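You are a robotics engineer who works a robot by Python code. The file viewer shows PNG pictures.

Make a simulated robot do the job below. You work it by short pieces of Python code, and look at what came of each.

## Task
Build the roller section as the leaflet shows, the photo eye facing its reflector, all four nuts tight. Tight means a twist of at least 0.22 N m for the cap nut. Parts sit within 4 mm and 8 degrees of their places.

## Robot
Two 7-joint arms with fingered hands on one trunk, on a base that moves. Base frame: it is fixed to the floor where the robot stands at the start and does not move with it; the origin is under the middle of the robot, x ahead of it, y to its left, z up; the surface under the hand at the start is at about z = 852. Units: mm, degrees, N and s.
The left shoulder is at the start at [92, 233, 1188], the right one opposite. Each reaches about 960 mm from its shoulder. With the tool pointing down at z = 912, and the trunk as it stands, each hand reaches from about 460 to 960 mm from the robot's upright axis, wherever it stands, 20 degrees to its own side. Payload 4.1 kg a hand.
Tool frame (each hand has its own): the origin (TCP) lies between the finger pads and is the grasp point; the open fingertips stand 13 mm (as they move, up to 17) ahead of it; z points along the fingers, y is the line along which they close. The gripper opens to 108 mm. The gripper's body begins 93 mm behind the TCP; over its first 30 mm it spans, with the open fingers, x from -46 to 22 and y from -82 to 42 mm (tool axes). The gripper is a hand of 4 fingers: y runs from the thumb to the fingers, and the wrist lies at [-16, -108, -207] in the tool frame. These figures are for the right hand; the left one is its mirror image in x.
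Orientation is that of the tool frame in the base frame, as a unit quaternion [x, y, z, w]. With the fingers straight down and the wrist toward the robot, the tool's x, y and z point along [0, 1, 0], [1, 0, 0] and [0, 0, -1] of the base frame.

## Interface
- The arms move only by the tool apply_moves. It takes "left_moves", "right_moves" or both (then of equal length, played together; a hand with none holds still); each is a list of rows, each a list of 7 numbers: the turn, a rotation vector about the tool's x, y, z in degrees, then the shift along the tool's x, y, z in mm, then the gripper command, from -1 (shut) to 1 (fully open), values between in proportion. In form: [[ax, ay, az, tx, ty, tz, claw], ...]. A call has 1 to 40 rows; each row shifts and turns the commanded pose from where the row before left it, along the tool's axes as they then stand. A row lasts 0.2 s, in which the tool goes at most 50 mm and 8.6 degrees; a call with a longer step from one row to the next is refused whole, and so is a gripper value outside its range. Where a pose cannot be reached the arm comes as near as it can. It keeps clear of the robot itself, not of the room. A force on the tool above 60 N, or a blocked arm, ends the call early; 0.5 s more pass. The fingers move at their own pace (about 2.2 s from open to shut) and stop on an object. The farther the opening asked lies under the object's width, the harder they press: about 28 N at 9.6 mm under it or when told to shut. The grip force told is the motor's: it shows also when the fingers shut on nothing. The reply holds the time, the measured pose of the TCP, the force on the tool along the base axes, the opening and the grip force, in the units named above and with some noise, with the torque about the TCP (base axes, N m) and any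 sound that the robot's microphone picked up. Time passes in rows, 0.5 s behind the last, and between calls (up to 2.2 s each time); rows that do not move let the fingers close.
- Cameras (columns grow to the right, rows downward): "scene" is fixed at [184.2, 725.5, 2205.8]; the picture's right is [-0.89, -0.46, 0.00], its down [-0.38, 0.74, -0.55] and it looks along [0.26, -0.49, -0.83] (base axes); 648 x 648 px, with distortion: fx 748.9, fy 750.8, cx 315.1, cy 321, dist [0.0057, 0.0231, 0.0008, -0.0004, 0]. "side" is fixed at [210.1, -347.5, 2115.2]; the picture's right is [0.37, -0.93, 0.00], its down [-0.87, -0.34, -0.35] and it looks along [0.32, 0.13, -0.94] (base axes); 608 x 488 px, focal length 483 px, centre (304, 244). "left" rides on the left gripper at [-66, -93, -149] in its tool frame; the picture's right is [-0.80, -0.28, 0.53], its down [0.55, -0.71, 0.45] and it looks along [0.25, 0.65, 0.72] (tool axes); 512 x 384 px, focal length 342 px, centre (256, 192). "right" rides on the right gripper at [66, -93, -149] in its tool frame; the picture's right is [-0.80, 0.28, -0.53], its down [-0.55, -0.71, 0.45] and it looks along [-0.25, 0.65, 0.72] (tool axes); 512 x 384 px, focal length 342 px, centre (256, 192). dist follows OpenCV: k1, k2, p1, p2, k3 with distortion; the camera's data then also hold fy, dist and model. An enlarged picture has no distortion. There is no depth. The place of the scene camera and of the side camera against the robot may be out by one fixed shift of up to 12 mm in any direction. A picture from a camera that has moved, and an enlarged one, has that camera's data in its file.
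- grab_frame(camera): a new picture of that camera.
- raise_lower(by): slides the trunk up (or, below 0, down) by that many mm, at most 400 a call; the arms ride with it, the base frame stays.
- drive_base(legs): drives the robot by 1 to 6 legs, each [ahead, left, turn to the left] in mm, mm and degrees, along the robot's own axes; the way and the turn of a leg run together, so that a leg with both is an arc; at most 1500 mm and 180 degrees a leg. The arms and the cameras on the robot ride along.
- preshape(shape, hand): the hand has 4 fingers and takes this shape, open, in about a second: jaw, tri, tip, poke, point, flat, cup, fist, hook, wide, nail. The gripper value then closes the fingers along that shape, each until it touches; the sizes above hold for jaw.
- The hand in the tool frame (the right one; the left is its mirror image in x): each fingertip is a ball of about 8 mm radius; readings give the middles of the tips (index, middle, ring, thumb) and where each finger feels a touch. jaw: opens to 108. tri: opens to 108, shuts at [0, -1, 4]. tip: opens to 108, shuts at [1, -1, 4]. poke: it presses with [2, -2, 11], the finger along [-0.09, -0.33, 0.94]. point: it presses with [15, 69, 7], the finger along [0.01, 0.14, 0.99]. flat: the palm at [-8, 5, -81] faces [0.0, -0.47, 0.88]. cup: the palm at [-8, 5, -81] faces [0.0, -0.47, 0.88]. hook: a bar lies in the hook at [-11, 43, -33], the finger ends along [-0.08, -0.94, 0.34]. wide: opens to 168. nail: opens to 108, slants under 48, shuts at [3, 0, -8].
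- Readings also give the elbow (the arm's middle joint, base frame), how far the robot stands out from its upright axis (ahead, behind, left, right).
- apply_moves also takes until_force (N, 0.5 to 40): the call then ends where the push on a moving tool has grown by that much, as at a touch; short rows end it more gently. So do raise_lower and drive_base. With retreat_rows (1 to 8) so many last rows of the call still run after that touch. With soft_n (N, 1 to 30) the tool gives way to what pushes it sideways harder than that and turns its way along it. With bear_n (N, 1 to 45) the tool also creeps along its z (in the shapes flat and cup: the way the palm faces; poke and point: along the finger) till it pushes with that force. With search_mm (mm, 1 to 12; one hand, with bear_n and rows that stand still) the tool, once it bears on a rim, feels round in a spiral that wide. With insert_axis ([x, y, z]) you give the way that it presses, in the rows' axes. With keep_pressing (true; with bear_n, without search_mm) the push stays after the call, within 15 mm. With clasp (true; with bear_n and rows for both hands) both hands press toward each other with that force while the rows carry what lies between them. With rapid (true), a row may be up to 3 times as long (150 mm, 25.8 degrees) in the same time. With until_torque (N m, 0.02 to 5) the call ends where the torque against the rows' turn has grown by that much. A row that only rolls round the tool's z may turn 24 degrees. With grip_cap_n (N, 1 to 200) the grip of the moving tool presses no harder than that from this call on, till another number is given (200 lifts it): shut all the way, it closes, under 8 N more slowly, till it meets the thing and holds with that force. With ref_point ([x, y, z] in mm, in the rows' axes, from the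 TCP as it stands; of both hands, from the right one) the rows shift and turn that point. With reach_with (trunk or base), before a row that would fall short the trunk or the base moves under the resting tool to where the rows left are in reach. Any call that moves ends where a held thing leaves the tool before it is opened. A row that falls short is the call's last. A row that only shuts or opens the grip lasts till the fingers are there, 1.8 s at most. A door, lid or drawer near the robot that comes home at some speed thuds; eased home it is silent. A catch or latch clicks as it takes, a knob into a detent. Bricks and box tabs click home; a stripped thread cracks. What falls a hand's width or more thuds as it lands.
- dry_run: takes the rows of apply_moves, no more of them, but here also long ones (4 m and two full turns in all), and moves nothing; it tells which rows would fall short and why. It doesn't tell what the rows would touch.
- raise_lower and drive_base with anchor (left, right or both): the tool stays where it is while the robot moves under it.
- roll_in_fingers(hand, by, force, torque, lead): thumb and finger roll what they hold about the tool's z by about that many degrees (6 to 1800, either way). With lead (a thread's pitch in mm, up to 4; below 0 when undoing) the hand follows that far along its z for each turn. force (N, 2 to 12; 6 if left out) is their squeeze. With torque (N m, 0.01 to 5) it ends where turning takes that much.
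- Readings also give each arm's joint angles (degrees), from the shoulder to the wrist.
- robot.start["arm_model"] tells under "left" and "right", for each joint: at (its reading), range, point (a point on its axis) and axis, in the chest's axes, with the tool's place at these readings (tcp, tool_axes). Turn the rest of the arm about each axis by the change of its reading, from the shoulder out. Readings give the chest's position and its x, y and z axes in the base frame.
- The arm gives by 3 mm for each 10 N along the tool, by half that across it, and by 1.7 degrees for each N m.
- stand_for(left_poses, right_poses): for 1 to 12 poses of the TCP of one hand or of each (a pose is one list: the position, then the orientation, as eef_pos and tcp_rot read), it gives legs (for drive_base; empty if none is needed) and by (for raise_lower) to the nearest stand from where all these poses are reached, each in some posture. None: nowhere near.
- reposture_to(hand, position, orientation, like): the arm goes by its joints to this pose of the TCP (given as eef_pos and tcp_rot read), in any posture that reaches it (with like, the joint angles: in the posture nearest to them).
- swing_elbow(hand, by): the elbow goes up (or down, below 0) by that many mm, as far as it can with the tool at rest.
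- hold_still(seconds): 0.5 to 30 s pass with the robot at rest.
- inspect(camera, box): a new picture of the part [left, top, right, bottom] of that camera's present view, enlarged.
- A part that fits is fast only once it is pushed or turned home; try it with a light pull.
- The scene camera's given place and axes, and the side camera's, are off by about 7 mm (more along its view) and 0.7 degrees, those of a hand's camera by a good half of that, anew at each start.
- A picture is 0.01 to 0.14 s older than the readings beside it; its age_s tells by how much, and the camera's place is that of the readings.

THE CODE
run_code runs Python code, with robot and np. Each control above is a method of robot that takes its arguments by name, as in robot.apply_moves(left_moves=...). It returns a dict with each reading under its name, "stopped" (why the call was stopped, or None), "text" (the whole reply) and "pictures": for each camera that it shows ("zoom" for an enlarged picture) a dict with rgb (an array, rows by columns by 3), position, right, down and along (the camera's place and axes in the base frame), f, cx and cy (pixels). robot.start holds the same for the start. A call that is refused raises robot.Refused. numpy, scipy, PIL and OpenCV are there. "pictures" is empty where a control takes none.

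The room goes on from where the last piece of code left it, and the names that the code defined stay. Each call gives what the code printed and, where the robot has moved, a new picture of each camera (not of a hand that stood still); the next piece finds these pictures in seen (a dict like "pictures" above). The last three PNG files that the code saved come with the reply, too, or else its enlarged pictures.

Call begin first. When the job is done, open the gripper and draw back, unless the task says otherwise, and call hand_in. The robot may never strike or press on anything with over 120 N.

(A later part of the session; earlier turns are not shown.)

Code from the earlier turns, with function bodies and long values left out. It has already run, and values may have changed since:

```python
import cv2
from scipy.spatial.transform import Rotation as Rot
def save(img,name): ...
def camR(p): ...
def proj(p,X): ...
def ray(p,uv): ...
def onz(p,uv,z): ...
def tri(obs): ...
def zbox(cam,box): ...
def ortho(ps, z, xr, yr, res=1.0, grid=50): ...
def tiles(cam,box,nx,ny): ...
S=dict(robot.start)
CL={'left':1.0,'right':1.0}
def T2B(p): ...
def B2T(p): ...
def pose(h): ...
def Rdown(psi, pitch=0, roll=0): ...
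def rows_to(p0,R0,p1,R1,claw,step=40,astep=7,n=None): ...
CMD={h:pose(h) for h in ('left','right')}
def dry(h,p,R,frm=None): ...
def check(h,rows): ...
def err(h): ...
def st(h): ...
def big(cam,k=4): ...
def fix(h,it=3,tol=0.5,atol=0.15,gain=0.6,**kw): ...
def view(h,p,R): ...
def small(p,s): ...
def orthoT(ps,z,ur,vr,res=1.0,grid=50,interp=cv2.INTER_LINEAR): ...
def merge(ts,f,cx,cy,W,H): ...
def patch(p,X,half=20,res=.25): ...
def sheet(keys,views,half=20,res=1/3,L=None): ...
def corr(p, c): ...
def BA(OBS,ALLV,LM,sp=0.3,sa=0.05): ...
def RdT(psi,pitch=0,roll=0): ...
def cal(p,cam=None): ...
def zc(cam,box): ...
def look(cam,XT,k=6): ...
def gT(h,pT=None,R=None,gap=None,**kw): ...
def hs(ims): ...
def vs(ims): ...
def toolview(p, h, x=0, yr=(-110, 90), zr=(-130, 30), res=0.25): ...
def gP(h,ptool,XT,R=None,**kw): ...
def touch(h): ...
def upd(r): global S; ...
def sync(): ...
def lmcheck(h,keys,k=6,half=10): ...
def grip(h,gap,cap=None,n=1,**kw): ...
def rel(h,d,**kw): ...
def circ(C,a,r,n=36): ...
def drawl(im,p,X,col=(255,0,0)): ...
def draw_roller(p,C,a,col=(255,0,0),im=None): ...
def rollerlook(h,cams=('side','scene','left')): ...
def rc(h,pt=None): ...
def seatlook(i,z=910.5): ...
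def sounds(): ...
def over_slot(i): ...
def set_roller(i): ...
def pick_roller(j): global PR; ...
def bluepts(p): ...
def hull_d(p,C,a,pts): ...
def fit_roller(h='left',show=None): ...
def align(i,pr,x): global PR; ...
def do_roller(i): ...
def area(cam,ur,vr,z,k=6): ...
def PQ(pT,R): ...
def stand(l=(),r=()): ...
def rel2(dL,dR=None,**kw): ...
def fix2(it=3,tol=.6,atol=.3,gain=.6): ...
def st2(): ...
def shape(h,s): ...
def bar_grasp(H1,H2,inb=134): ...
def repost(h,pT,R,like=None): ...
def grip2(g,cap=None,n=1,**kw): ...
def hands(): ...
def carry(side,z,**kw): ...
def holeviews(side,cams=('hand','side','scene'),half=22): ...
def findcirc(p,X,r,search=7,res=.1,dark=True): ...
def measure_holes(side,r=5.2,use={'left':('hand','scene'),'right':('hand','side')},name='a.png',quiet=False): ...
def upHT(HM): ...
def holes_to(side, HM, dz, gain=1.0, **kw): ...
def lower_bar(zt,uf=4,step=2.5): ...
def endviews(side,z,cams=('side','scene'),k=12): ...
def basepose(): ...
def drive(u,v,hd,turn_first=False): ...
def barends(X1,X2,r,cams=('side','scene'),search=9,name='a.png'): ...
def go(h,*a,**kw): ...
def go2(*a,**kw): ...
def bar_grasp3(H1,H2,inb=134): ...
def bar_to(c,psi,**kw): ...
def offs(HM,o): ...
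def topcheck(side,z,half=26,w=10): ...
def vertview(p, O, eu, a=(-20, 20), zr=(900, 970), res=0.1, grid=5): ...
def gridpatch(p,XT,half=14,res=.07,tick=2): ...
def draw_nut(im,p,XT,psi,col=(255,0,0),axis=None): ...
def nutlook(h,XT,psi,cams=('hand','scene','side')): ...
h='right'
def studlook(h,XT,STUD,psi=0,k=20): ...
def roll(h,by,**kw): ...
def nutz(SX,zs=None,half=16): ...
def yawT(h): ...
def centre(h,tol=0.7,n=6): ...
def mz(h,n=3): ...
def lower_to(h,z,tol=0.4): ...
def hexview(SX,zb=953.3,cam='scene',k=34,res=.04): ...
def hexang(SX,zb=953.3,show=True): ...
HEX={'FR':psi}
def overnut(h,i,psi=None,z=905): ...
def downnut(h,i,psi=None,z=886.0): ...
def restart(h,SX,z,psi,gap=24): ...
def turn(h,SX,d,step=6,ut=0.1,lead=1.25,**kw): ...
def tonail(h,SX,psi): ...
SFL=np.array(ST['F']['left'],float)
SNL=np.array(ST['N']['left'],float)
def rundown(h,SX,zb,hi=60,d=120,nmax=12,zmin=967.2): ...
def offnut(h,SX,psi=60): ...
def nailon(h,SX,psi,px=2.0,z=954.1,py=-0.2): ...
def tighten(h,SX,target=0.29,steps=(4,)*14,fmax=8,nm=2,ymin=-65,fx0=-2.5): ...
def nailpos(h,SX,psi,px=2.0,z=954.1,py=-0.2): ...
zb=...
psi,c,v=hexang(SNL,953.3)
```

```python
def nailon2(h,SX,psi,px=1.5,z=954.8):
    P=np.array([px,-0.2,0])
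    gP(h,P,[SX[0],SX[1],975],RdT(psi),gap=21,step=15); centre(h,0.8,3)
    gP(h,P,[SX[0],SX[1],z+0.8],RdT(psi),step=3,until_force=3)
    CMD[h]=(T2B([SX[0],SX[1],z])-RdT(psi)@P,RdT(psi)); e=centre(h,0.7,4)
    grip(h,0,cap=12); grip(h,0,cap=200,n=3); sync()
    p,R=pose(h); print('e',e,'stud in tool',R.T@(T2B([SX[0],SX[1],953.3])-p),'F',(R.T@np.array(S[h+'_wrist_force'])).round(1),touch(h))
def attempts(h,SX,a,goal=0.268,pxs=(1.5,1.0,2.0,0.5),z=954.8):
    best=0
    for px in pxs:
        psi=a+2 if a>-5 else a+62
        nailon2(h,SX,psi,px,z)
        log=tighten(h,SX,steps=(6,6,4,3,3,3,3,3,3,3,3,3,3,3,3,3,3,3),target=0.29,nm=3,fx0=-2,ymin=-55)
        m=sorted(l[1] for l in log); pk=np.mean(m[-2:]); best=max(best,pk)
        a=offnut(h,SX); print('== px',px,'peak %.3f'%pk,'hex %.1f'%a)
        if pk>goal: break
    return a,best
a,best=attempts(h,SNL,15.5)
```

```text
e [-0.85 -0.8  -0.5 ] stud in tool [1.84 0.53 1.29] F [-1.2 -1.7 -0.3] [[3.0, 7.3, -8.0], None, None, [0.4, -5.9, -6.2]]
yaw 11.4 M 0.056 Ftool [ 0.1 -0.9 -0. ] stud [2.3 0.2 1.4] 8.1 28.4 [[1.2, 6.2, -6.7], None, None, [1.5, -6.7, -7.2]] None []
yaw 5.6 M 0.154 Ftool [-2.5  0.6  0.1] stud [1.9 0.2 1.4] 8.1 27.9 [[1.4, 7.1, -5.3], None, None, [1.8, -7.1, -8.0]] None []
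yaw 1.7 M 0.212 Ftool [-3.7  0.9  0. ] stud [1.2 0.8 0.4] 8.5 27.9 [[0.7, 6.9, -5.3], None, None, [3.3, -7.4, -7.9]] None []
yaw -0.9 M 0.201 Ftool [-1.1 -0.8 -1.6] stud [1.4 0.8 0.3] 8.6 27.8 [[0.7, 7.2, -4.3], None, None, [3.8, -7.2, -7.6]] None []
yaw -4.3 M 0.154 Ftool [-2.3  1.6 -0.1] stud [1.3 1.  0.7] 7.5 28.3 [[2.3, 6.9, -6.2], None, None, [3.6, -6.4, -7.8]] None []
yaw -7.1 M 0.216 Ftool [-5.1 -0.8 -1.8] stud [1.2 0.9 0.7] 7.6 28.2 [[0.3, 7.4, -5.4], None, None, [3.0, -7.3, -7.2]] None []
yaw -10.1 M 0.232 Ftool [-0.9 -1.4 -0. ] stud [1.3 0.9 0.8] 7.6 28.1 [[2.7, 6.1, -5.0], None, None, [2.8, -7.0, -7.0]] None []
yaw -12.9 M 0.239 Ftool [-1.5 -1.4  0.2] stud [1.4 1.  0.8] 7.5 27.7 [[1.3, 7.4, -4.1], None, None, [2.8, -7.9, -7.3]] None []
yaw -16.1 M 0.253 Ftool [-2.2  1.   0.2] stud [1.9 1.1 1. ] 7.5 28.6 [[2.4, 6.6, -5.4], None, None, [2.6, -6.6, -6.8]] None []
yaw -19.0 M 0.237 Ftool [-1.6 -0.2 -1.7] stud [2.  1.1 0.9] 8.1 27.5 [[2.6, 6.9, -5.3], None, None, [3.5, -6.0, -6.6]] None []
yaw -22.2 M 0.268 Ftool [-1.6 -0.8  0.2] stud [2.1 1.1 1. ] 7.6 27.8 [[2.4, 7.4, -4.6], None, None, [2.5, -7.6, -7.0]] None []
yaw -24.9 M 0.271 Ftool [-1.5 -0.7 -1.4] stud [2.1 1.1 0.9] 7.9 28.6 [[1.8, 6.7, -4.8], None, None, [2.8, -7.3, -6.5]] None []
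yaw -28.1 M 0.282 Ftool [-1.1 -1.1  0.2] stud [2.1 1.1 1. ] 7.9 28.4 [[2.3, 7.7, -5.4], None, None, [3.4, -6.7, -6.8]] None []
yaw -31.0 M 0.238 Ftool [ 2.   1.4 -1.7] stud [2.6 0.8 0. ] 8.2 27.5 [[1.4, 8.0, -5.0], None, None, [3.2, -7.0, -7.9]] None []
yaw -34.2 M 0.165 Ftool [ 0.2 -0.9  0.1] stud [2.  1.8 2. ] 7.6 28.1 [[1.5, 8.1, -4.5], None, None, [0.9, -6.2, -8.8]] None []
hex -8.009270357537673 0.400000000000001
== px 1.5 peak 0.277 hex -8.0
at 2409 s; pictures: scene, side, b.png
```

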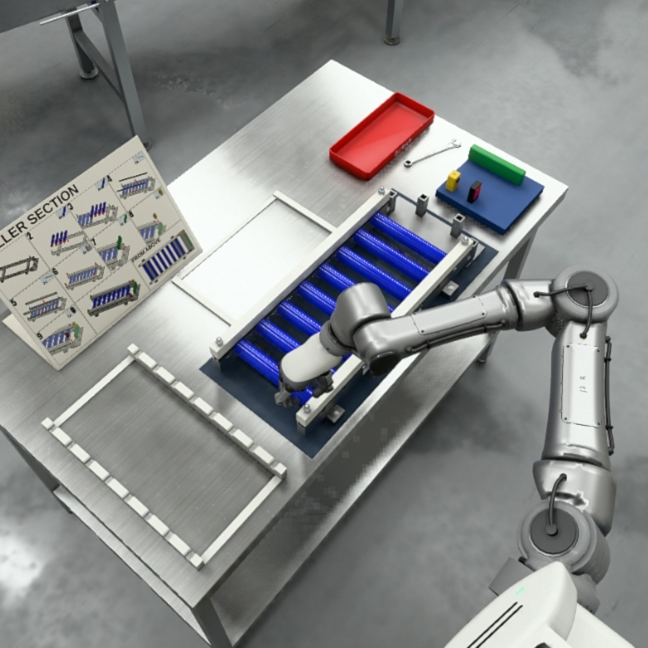

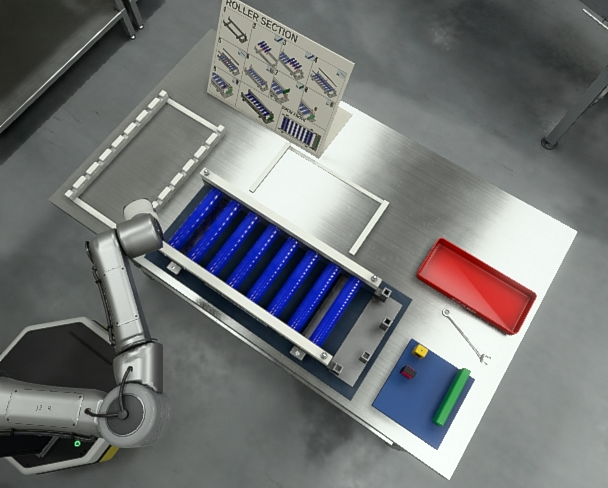

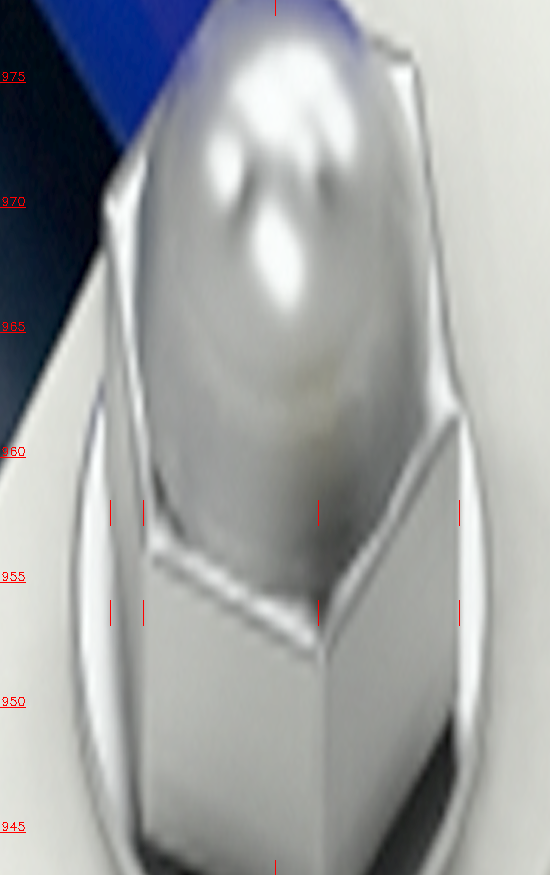

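```python
HEX['NL']=a
gT(h,[480,276,1030],RdT(30),astep=8)
drive(25,522,0)
gT(h,[SFL[0],SFL[1],1000],RdT(30),astep=8)
a,best=attempts(h,SFL,19.5,goal=0.27,pxs=(1.5,1.0,2.0))
```

```text
None [ 20.77 528.49  -0.54] []
e [ 0.39 -0.59  0.2 ] stud in tool [2.37 0.48 1.1 ] F [-2.2 -1.3 -0.6] [[2.2, 6.0, -8.6], None, None, [0.7, -7.4, -5.4]]
yaw 15.4 M 0.052 Ftool [ 0.2 -2.2  0.3] stud [2.8 0.7 1.3] 7.9 28.2 [[2.3, 7.0, -7.0], None, None, [0.7, -7.1, -7.3]] None []
yaw 9.3 M 0.122 Ftool [-0.7 -1.4  0.3] stud [2.9 0.6 1.6] 8.3 28.2 [[2.7, 6.4, -5.8], None, None, [2.9, -5.5, -7.9]] None []
yaw 5.3 M 0.145 Ftool [-2.5 -1.2 -1.5] stud [3.3 0.9 1.6] 8.2 27.6 [[2.7, 7.0, -5.4], None, None, [4.0, -5.7, -6.5]] None []
yaw 2.3 M 0.194 Ftool [-2.7  0.6  0. ] stud [2.2 1.  1.2] 7.4 28.3 [[2.6, 7.5, -5.8], None, None, [4.4, -6.2, -6.5]] None []
yaw -0.2 M 0.217 Ftool [-2.7  0.8 -0.1] stud [2.1 1.4 1.5] 7.5 28.1 [[2.9, 8.3, -4.8], None, None, [3.7, -5.7, -6.1]] None []
yaw -3.1 M 0.280 Ftool [-1.5 -1.2 -1.3] stud [3.4 0.5 1.8] 7.9 28.0 [[2.9, 7.3, -5.6], None, None, [3.8, -6.4, -6.1]] None []
yaw -6.3 M 0.229 Ftool [-1.2  0.4 -0.1] stud [0.8 0.8 1.3] 7.4 27.7 [[1.8, 9.4, -6.6], None, None, [4.6, -5.2, -7.2]] None []
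yaw -9.3 M 0.265 Ftool [-1.2 -0.9 -0.2] stud [0.9 0.8 1.3] 8.0 28.2 [[2.1, 8.4, -7.0], None, None, [4.1, -6.3, -7.0]] None []
yaw -12.1 M 0.227 Ftool [-3.9 -1.4 -1.6] stud [1.1 0.7 1.2] 8.1 27.8 [[3.2, 8.9, -6.3], None, None, [3.8, -6.3, -7.2]] None []
yaw -15.7 M 0.022 Ftool [-7.7 -1.4 -0.3] stud [4.7 1.6 1.8] 7.6 28.2 [[4.6, 8.7, -5.7], None, None, [5.0, -6.4, -4.1]] None []
hex 15.357808042843743 -0.09999999999999942
== px 1.5 peak 0.273 hex 15.4
at 2458 s; pictures: scene, right, left, side, b.png
```

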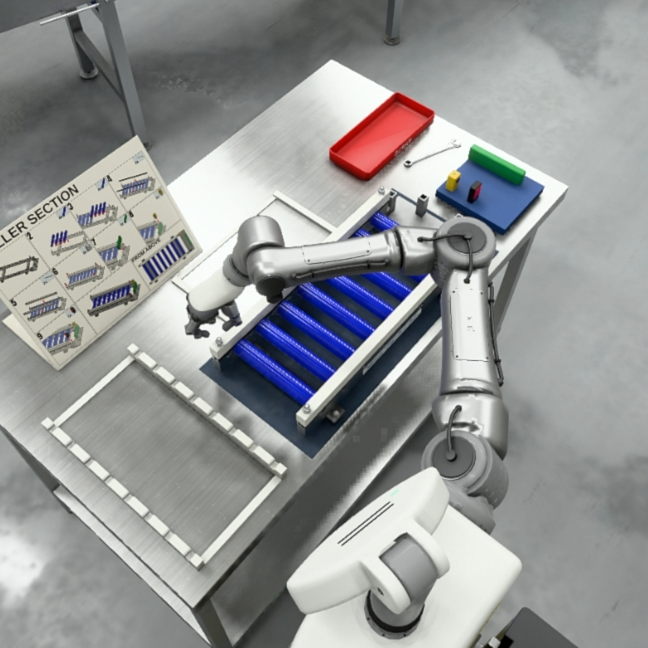

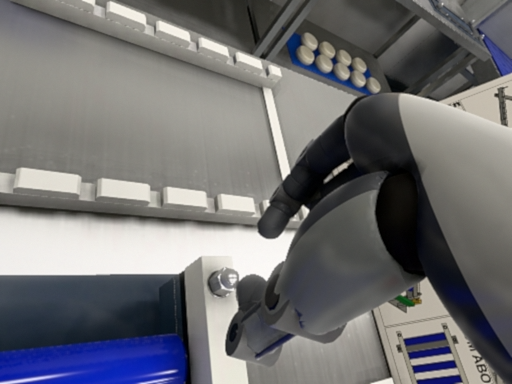

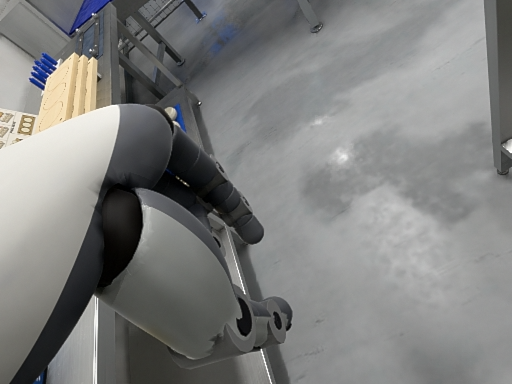

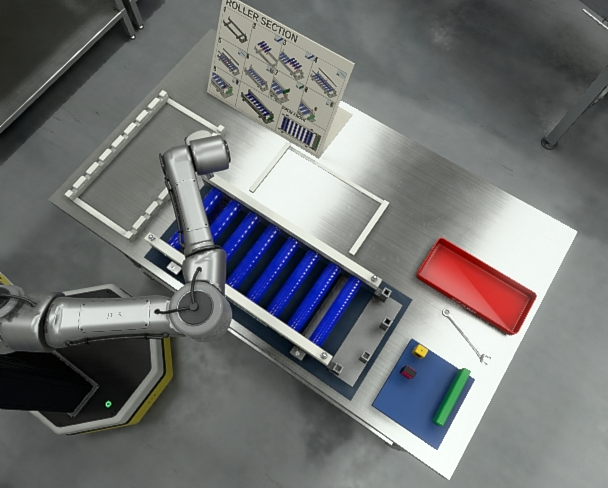

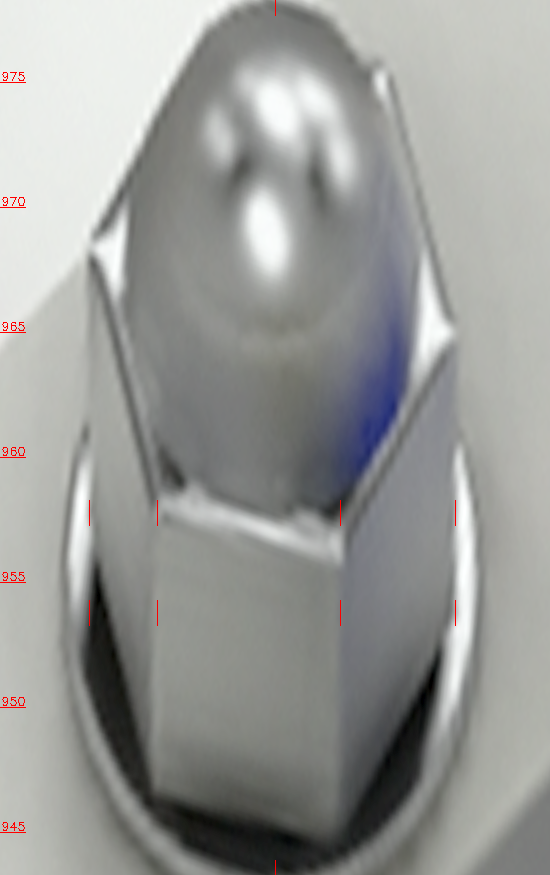

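```python
HEX['FL']=a
gT(h,[640,276,1060],RdT(0),astep=8)
r=upd(robot.drive_base(legs=[[-140,0,0],[0,-560,0]])); sync(); print(r['stopped'],basepose(),sounds())
gT(h,[560,-680,1100],RdT(0),step=35); print(S['right_joint angles'])
G={}
for c in ('scene','side'):
    G[c]=look(c,[530,-548,890],9 if c=='scene' else 7)
save(hs([G['scene']['rgb'],cv2.resize(G['side']['rgb'],None,fx=648/488,fy=648/488)]),'a.png')
save(hs([orthoT(G[c],909,(440,620),(-585,-505),.2,10) for c in G]),'b.png')
```

```text
None [-123.51  -22.87   -0.64] []
[72.0, 86.2, -60.5, 69.6, 96.4, -62.3, 0.8]
at 2468 s; pictures: scene, right, left, side, a.png, b.png
```

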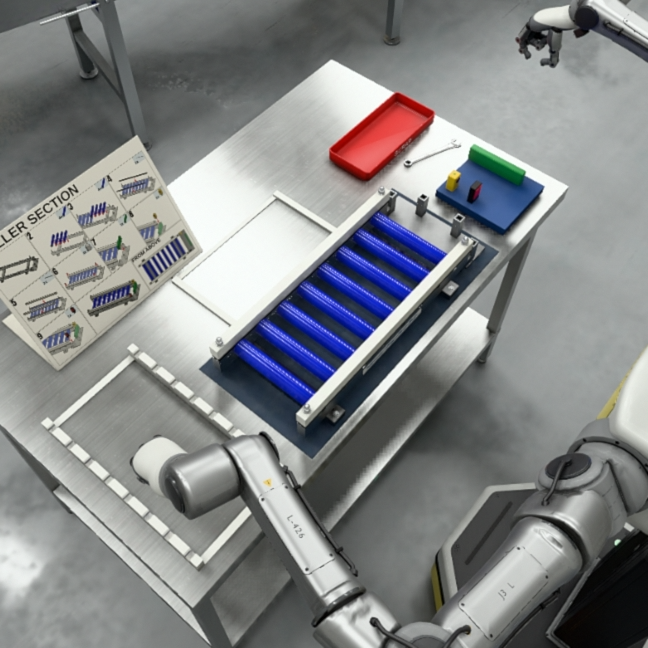

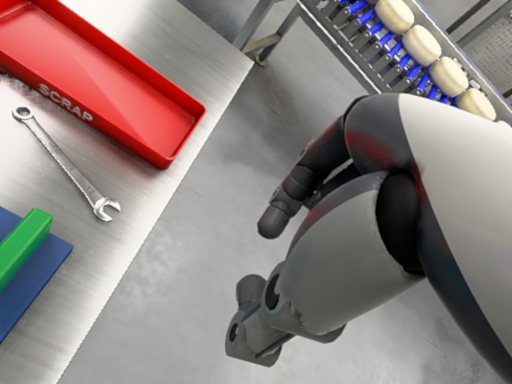

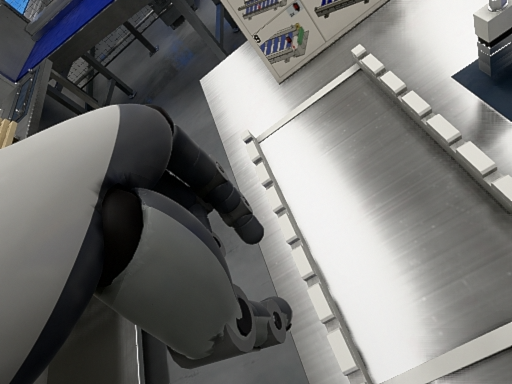

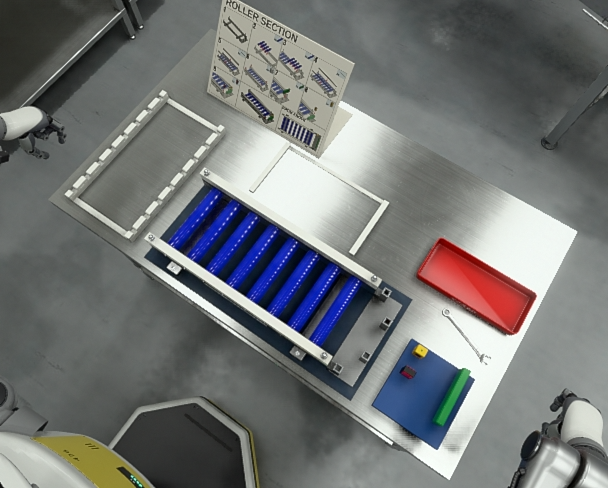

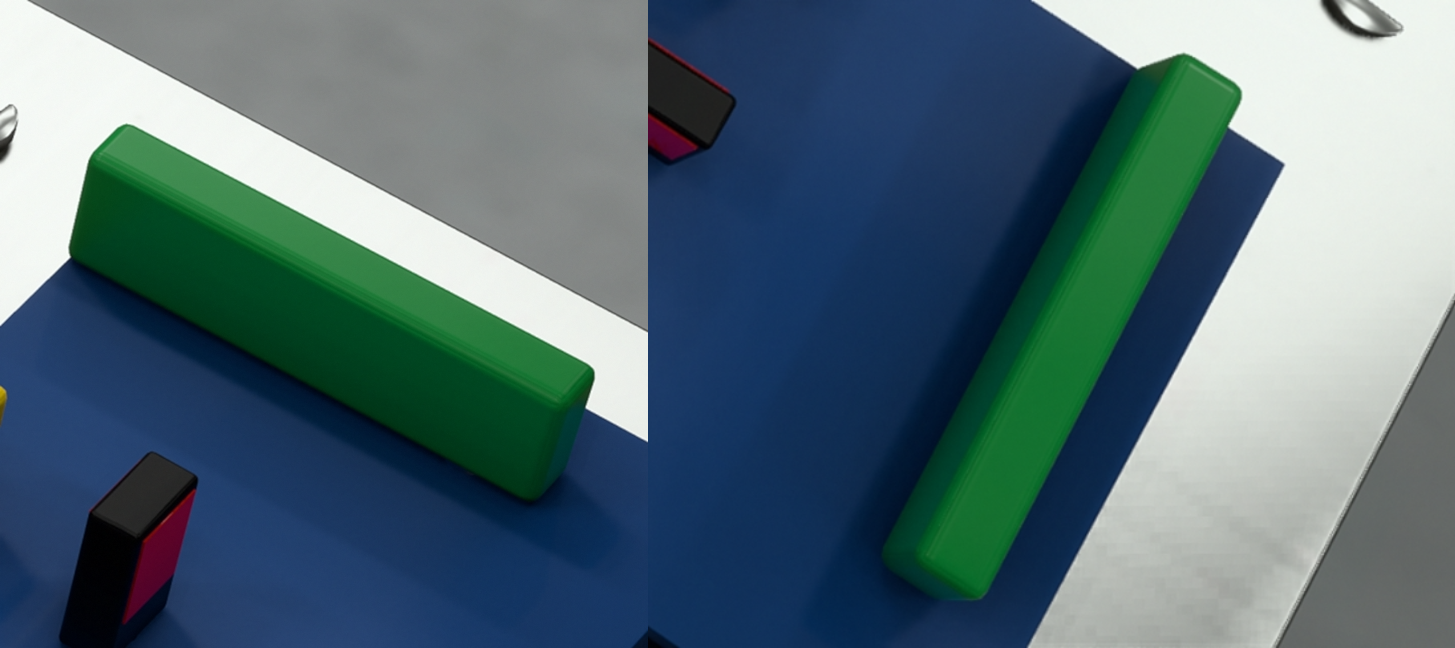

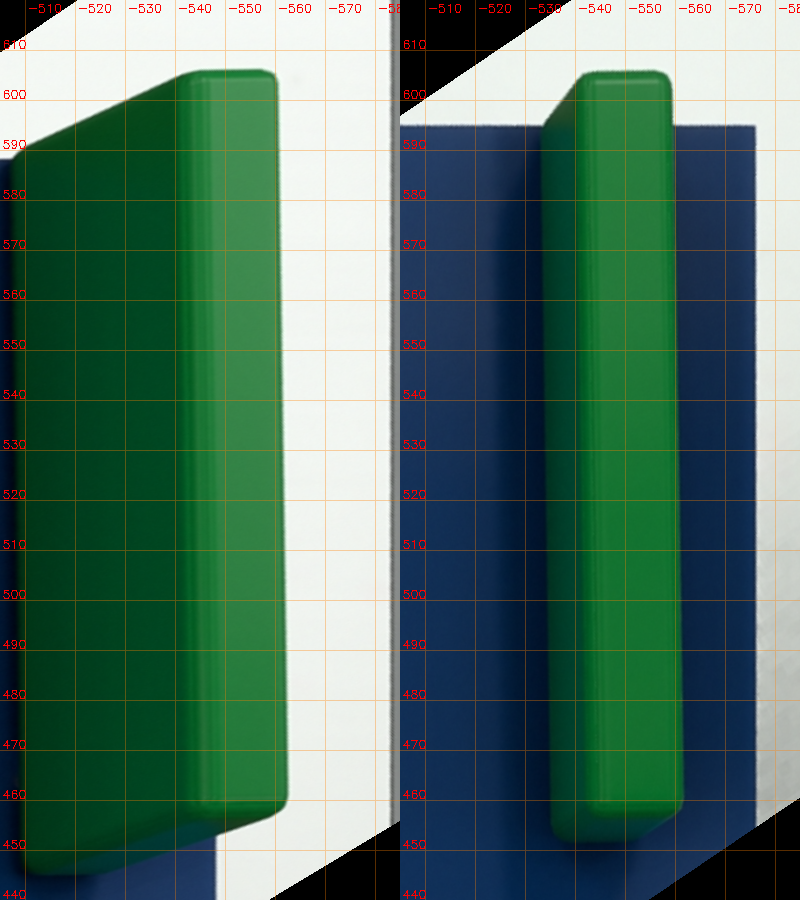

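```python
from scipy.optimize import least_squares
def cmask(im,col):
    f=cv2.GaussianBlur(im,(0,0),0.7).astype(np.float32); r,g,b=f[...,0],f[...,1],f[...,2]
    if col=='g': m=(g>r+15)&(g>b-2)&(g>1.5*r)
    if col=='y': m=(r>b+35)&(g>b+25)&(r>0.9*g)
    m=cv2.morphologyEx(m.astype(np.uint8),cv2.MORPH_OPEN,np.ones((3,3),np.uint8))
    n,lab,stats,_=cv2.connectedComponentsWithStats(m); k=1+np.argmax(stats[1:,4]); return (lab==k).astype(np.uint8)
def boxR(yaw,rx=0,ry=0): return Rot.from_euler('xyz',[rx,ry,yaw],degrees=True).as_matrix()
def boxpts(c,Rb,L,W,H,r):   # c: middle of the bottom face (T)
    s=np.array([[i*(L/2-r),j*(W/2-r),r+k*(H-2*r)] for i in(-1,1) for j in(-1,1) for k in(0,1)])
    return np.asarray(c)+s@Rb.T
TH_=np.radians(np.arange(0,360,3)); NN=np.stack([np.cos(TH_),np.sin(TH_)],1)
def supp_model(p,P,r,N=NN):
    B=T2B(P); uv=proj(p,B); d=(B-p['position'])@p['along']; rad=r*p['f']/d
    return (uv@N.T+rad[:,None]).max(0)
def supp_mask(m,N=NN):
    c=max(cv2.findContours(m,cv2.RETR_EXTERNAL,cv2.CHAIN_APPROX_NONE)[0],key=len)[:,0,:]+.5
    return (c@N.T).max(0)+.5
def drawbox(im,p,c,Rb,L,W,H,r,col=(255,0,0)):
    P=boxpts(c,Rb,L,W,H,r); B=T2B(P); uv=proj(p,B); d=(B-p['position'])@p['along']; rad=r*p['f']/d
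    pts=(uv[:,None,:]+rad[:,None,None]*NN[None]).reshape(-1,2)
    hull=cv2.convexHull(np.round((pts-.5)*16).astype(np.int32)); cv2.polylines(im,[hull],True,col,1,cv2.LINE_AA,4); return im
def fitbox(obs,x0,fixed={}):
    keys=[k for k in x0 if k not in fixed]
    def un(x): d=dict(x0); d.update(fixed); d.update(zip(keys,x)); return d
    def res(x):
        d=un(x); P=boxpts([d['u'],d['v'],d['z']],boxR(d['yaw'],d.get('rx',0),d.get('ry',0)),d['L'],d['W'],d['H'],d['r']); out=[]
        for p,s in obs:
            sc=((T2B(P[0])-p['position'])@p['along'])/p['f']; out.append((supp_model(p,P,d['r'])-s)*sc)
        return np.concatenate(out)
    f=least_squares(res,[x0[k] for k in keys],loss='soft_l1',f_scale=.3); d=un(f.x)
    print({k:round(float(v),2) for k,v in d.items()},'rms',np.sqrt(np.mean(f.fun**2)).round(2)); return d
def showbox(ps,d,H=560):
    ims=[]
    for p in ps:
        im=drawbox(p['rgb'].copy(),p,[d['u'],d['v'],d['z']],boxR(d['yaw'],d.get('rx',0),d.get('ry',0)),d['L'],d['W'],d['H'],d['r']); ims.append(cv2.resize(im,None,fx=H/im.shape[0],fy=H/im.shape[0],interpolation=cv2.INTER_CUBIC))
    return hs(ims)
GB=fitbox([(p,supp_mask(cmask(p['rgb'],'g'))) for p in G.values()],dict(u=531,v=-550,z=872.3,yaw=1,L=150,W=20,H=38,r=3))
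Y={c:look(c,[578,-435,895],20 if c=='scene' else 16) for c in ('scene','side')}
YB=fitbox([(p,supp_mask(cmask(p['rgb'],'y'))) for p in Y.values()],dict(u=578,v=-435,z=872.3,yaw=0,L=22,W=26,H=46,r=2))
save(vs([showbox(G.values(),GB),showbox(Y.values(),YB)]),'a.png')
K={c:look(c,[518,-432,895],20 if c=='scene' else 16) for c in ('scene','side')}
save(hs([K['scene']['rgb'],cv2.resize(K['side']['rgb'],None,fx=648/488,fy=648/488)]),'b.png')
```

```text
{'u': 531.19, 'v': -550.79, 'z': 872.48, 'yaw': 0.95, 'L': 149.3, 'W': 20.52, 'H': 39.8, 'r': 4.09} rms 0.15
{'u': 579.86, 'v': -434.96, 'z': 873.16, 'yaw': 0.02, 'L': 21.58, 'W': 26.13, 'H': 45.81, 'r': 3.02} rms 0.09
at 2468 s; pictures: a.png, b.png
```

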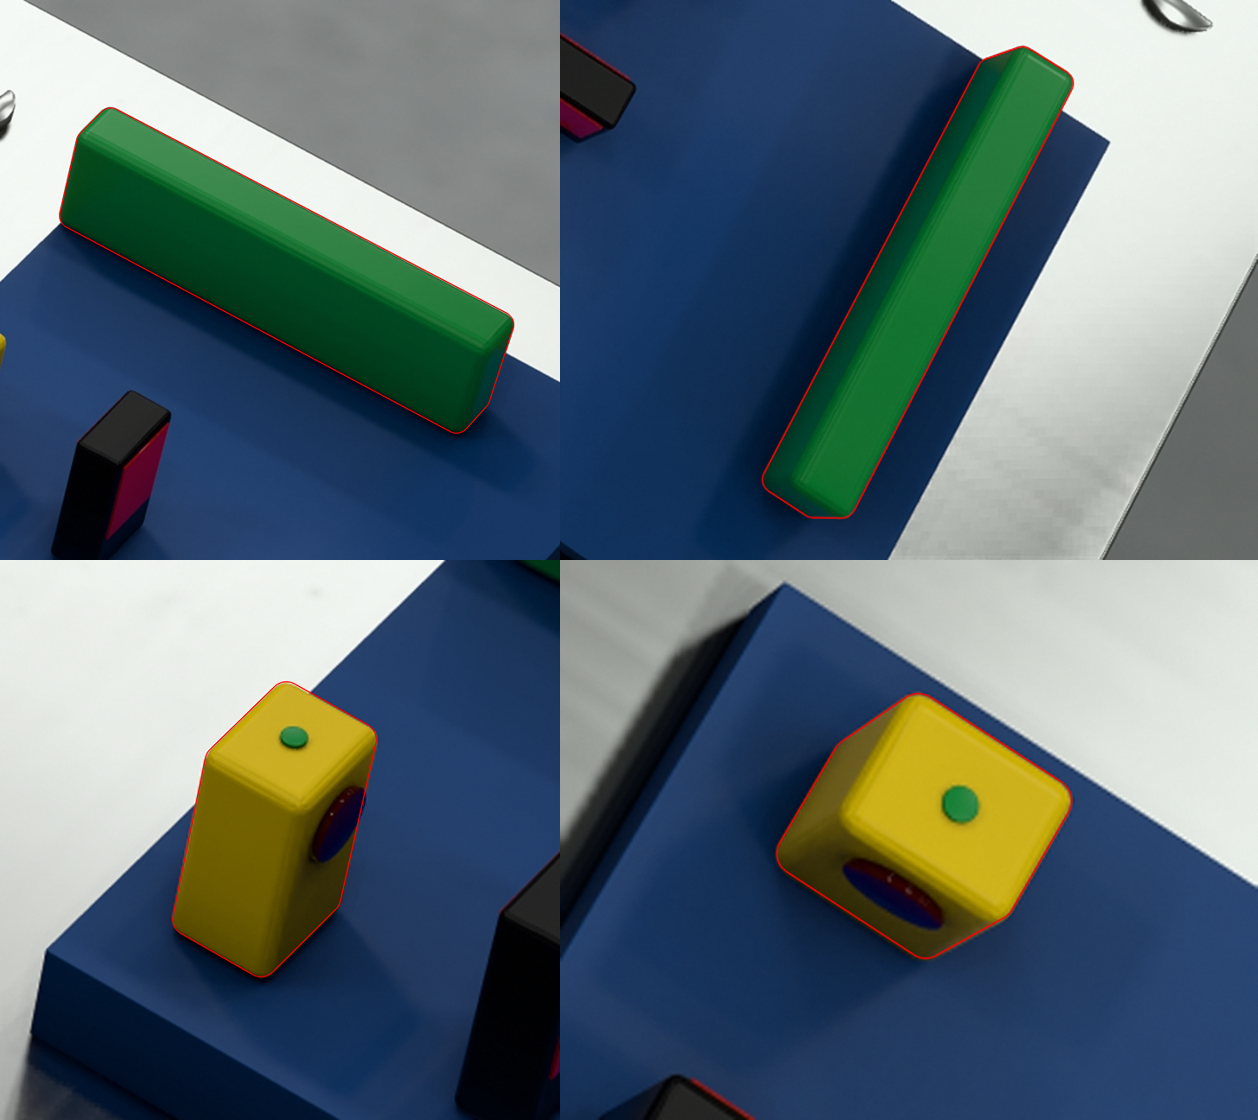

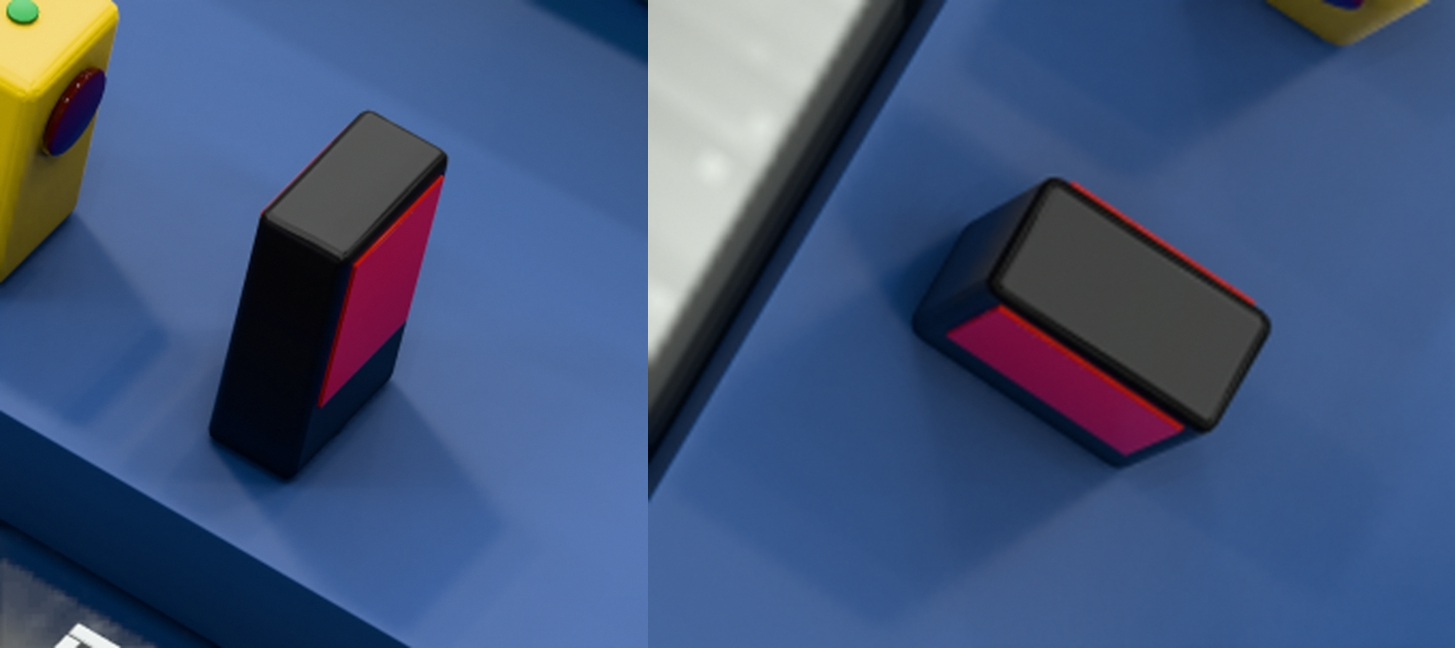

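```python
gT(h,[540,-560,1080],RdT(20),step=35)
drive(-70,-100,0)
shape(h,'tri'); grip(h,42)
repost(h,[531.2,-550.8,1040],RdT(91),like=[60,65,-40,100,100,-50,-30])
for tgt in ([531.2,-550.8,900],[544.7,-330.2,1000],[544.7,-330.2,940]):
    p0,R0=CMD[h]
    try: check(h,rows_to(p0,R0,T2B(tgt),RdT(90),CL[h],40,7,None)); print('ok',tgt)
    except Exception as e: print(tgt,e)
print(S["right joints allow a turn about the tool's z of"] if "right joints allow a turn about the tool's z of" in S else '')
```

```text
None [-70.98 -98.37  -0.64] []
None [65.0, 79.4, -48.0, 81.2, 127.7, -90.9, -70.4] [ 202.27 -669.27 1210.2 ]
right T [ 533.47 -550.66 1039.2 ] err [ 2.27  0.14 -0.8 ] [ 0.01 -0.11 -0.07] F [-0.41  0.01 -0.3 ] M [-0.02 -0.    0.02] gap 43.4 grip 0.0
ok [531.2, -550.8, 900]
ok [544.7, -330.2, 1000]
ok [544.7, -330.2, 940]
at 2476 s; pictures: scene, right, left, side
```

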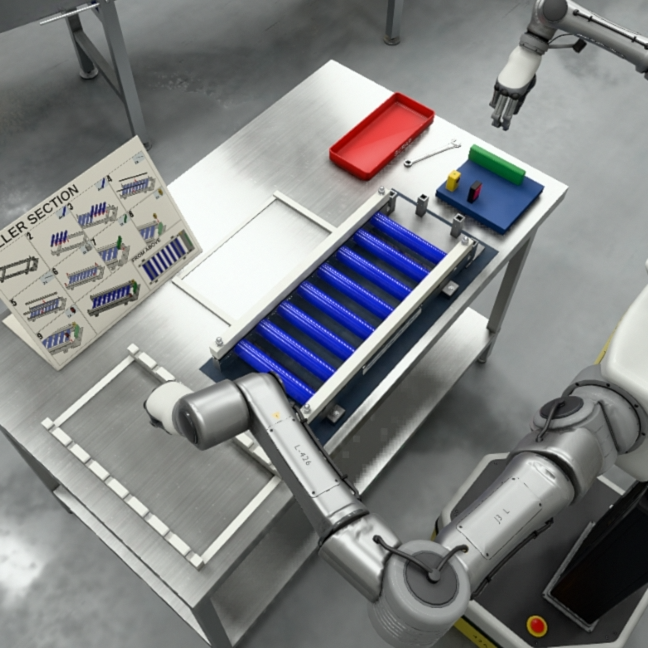

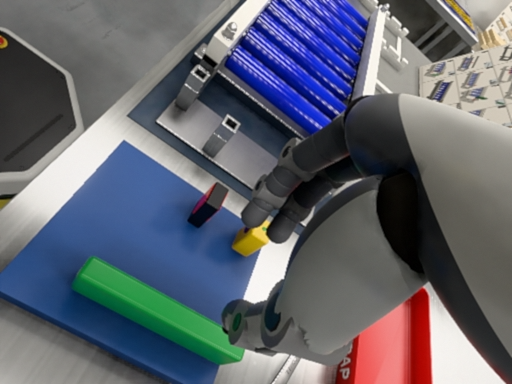

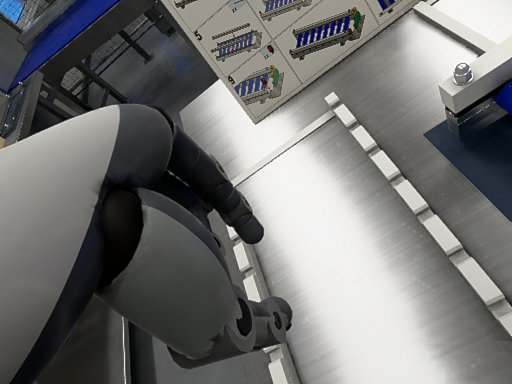

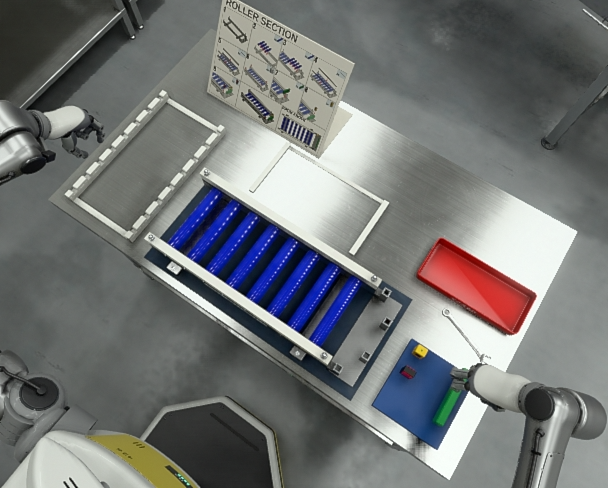

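```python
gT(h,[531.2,-550.8,935],RdT(91),step=20); centre(h,0.8,4)
gT(h,[531.2,-550.8,899],RdT(91),step=5,until_force=4); CMD[h]=(T2B([531.2,-550.8,899]),RdT(91)); print(centre(h,0.8,4)); st(h); print(touch(h))
grip(h,0,cap=6); st(h); print(touch(h))
grip(h,0,cap=20,n=3); sync(); st(h); print(touch(h),S['right_fingertips'])
def greenlook(XT):
    return {c:look(c,XT,8 if c=='scene' else 6.5) for c in ('scene','side')}
G=greenlook([531,-550,895])
save(showbox(G.values(),GB),'a.png')
```

```text
[-0.54  0.32 -0.1 ]
right T [ 530.66 -550.48  898.9 ] err [-0.54  0.32 -0.1 ] [0.   0.   0.04] F [0.61 0.04 0.  ] M [-0.03 -0.02  0.01] gap 43.4 grip 0.1
None
right T [ 530.91 -550.22  899.6 ] err [-0.29  0.58  0.6 ] [0.   0.   0.04] F [-1.29  1.14 -0.1 ] M [ 0.07  0.04 -0.02] gap 16.2 grip 6.2
[[8.9, 8.7, 4.6], [-10.1, 6.6, 4.5], None, [-1.0, -13.2, 3.1]]
right T [ 531.38 -550.01  899.5 ] err [0. 0. 0.] [0. 0. 0.] F [1.07 2.5  1.2 ] M [ 0.02  0.03 -0.1 ] gap 12.7 grip 20.2
[[9.5, 8.5, 4.8], [-8.4, 6.7, 3.8], None, [-0.7, -12.0, 2.9]] [[10.8, 11.6, 5.2], [-8.8, 12.3, 4.4], [-28.0, -3.3, -71.2], [0.0, -17.9, 3.4]]
at 2486 s; pictures: scene, right, side, a.png
```

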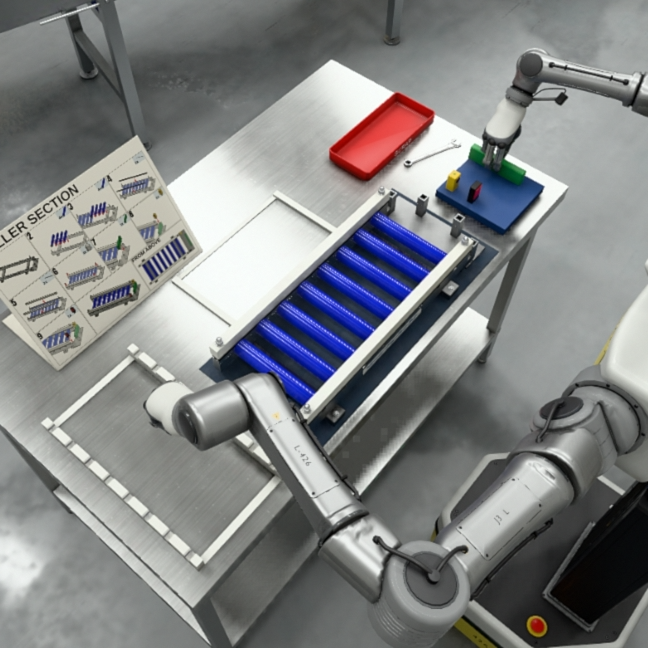

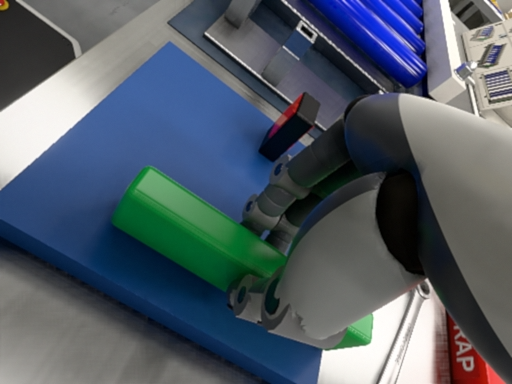

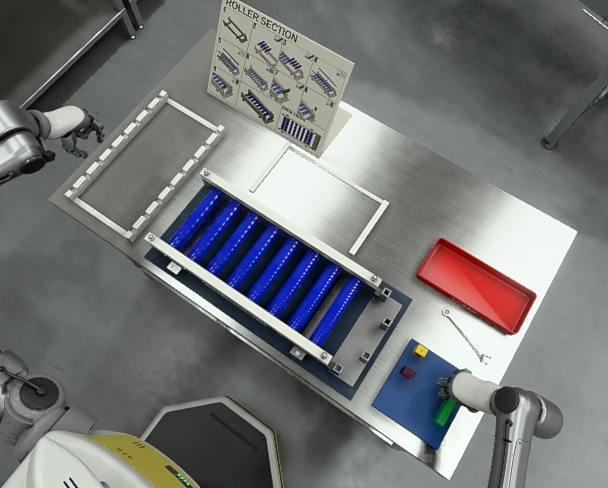

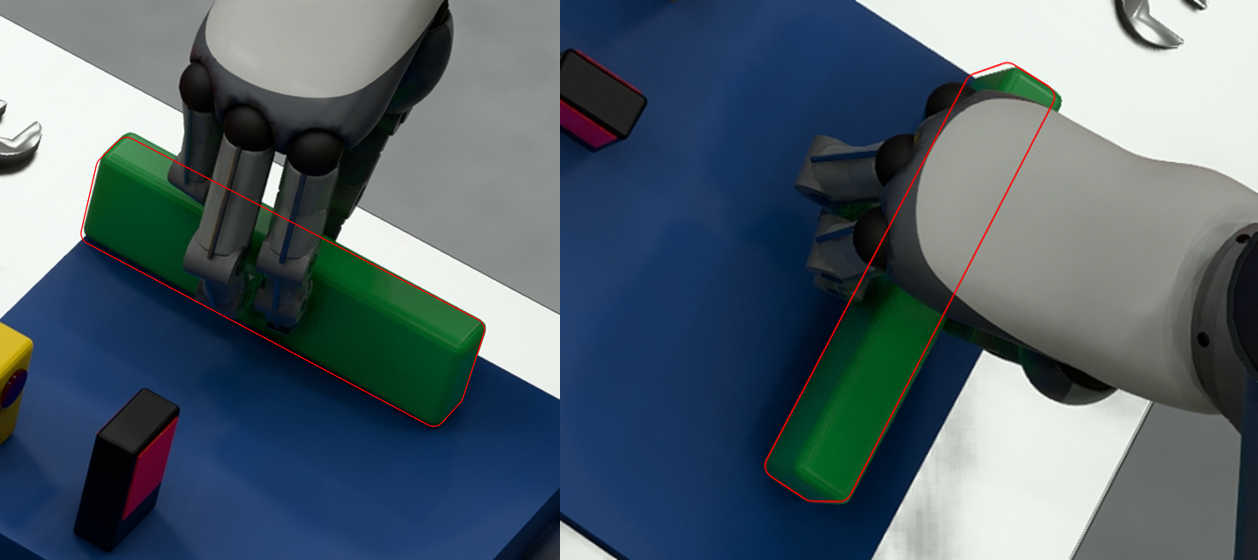

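```python
r=rel(h,[0,0,8],step=2,until_force=10); st(h)
r=rel(h,[0,0,32],step=4,until_force=10); st(h); print(touch(h)); print(mz(h,2))
G=greenlook([531,-550,925])
save(hs([G['scene']['rgb'],cv2.resize(G['side']['rgb'],None,fx=648/488,fy=648/488)]),'a.png')
```

```text
right T [ 530.6  -550.18  906.1 ] err [-0.78 -0.18 -1.4 ] [-0.    0.   -0.11] F [-1.2   1.67 -2.4 ] M [ 0.07  0.03 -0.02] gap 12.2 grip 19.9
right T [ 529.69 -551.62  938.3 ] err [-1.68 -1.62 -1.2 ] [-0.11 -0.01  0.  ] F [ 0.67 -0.26 -1.2 ] M [0.02 0.03 0.02] gap 12.1 grip 20.1
[[9.7, 7.5, 5.1], [-10.6, 6.9, 5.3], None, [-1.6, -12.9, 3.2]]
(array([ 0.02, -0.02, -0.01]), array([-0.3, -0.1, -1.4]))
at 2490 s; pictures: scene, right, side, a.png
```

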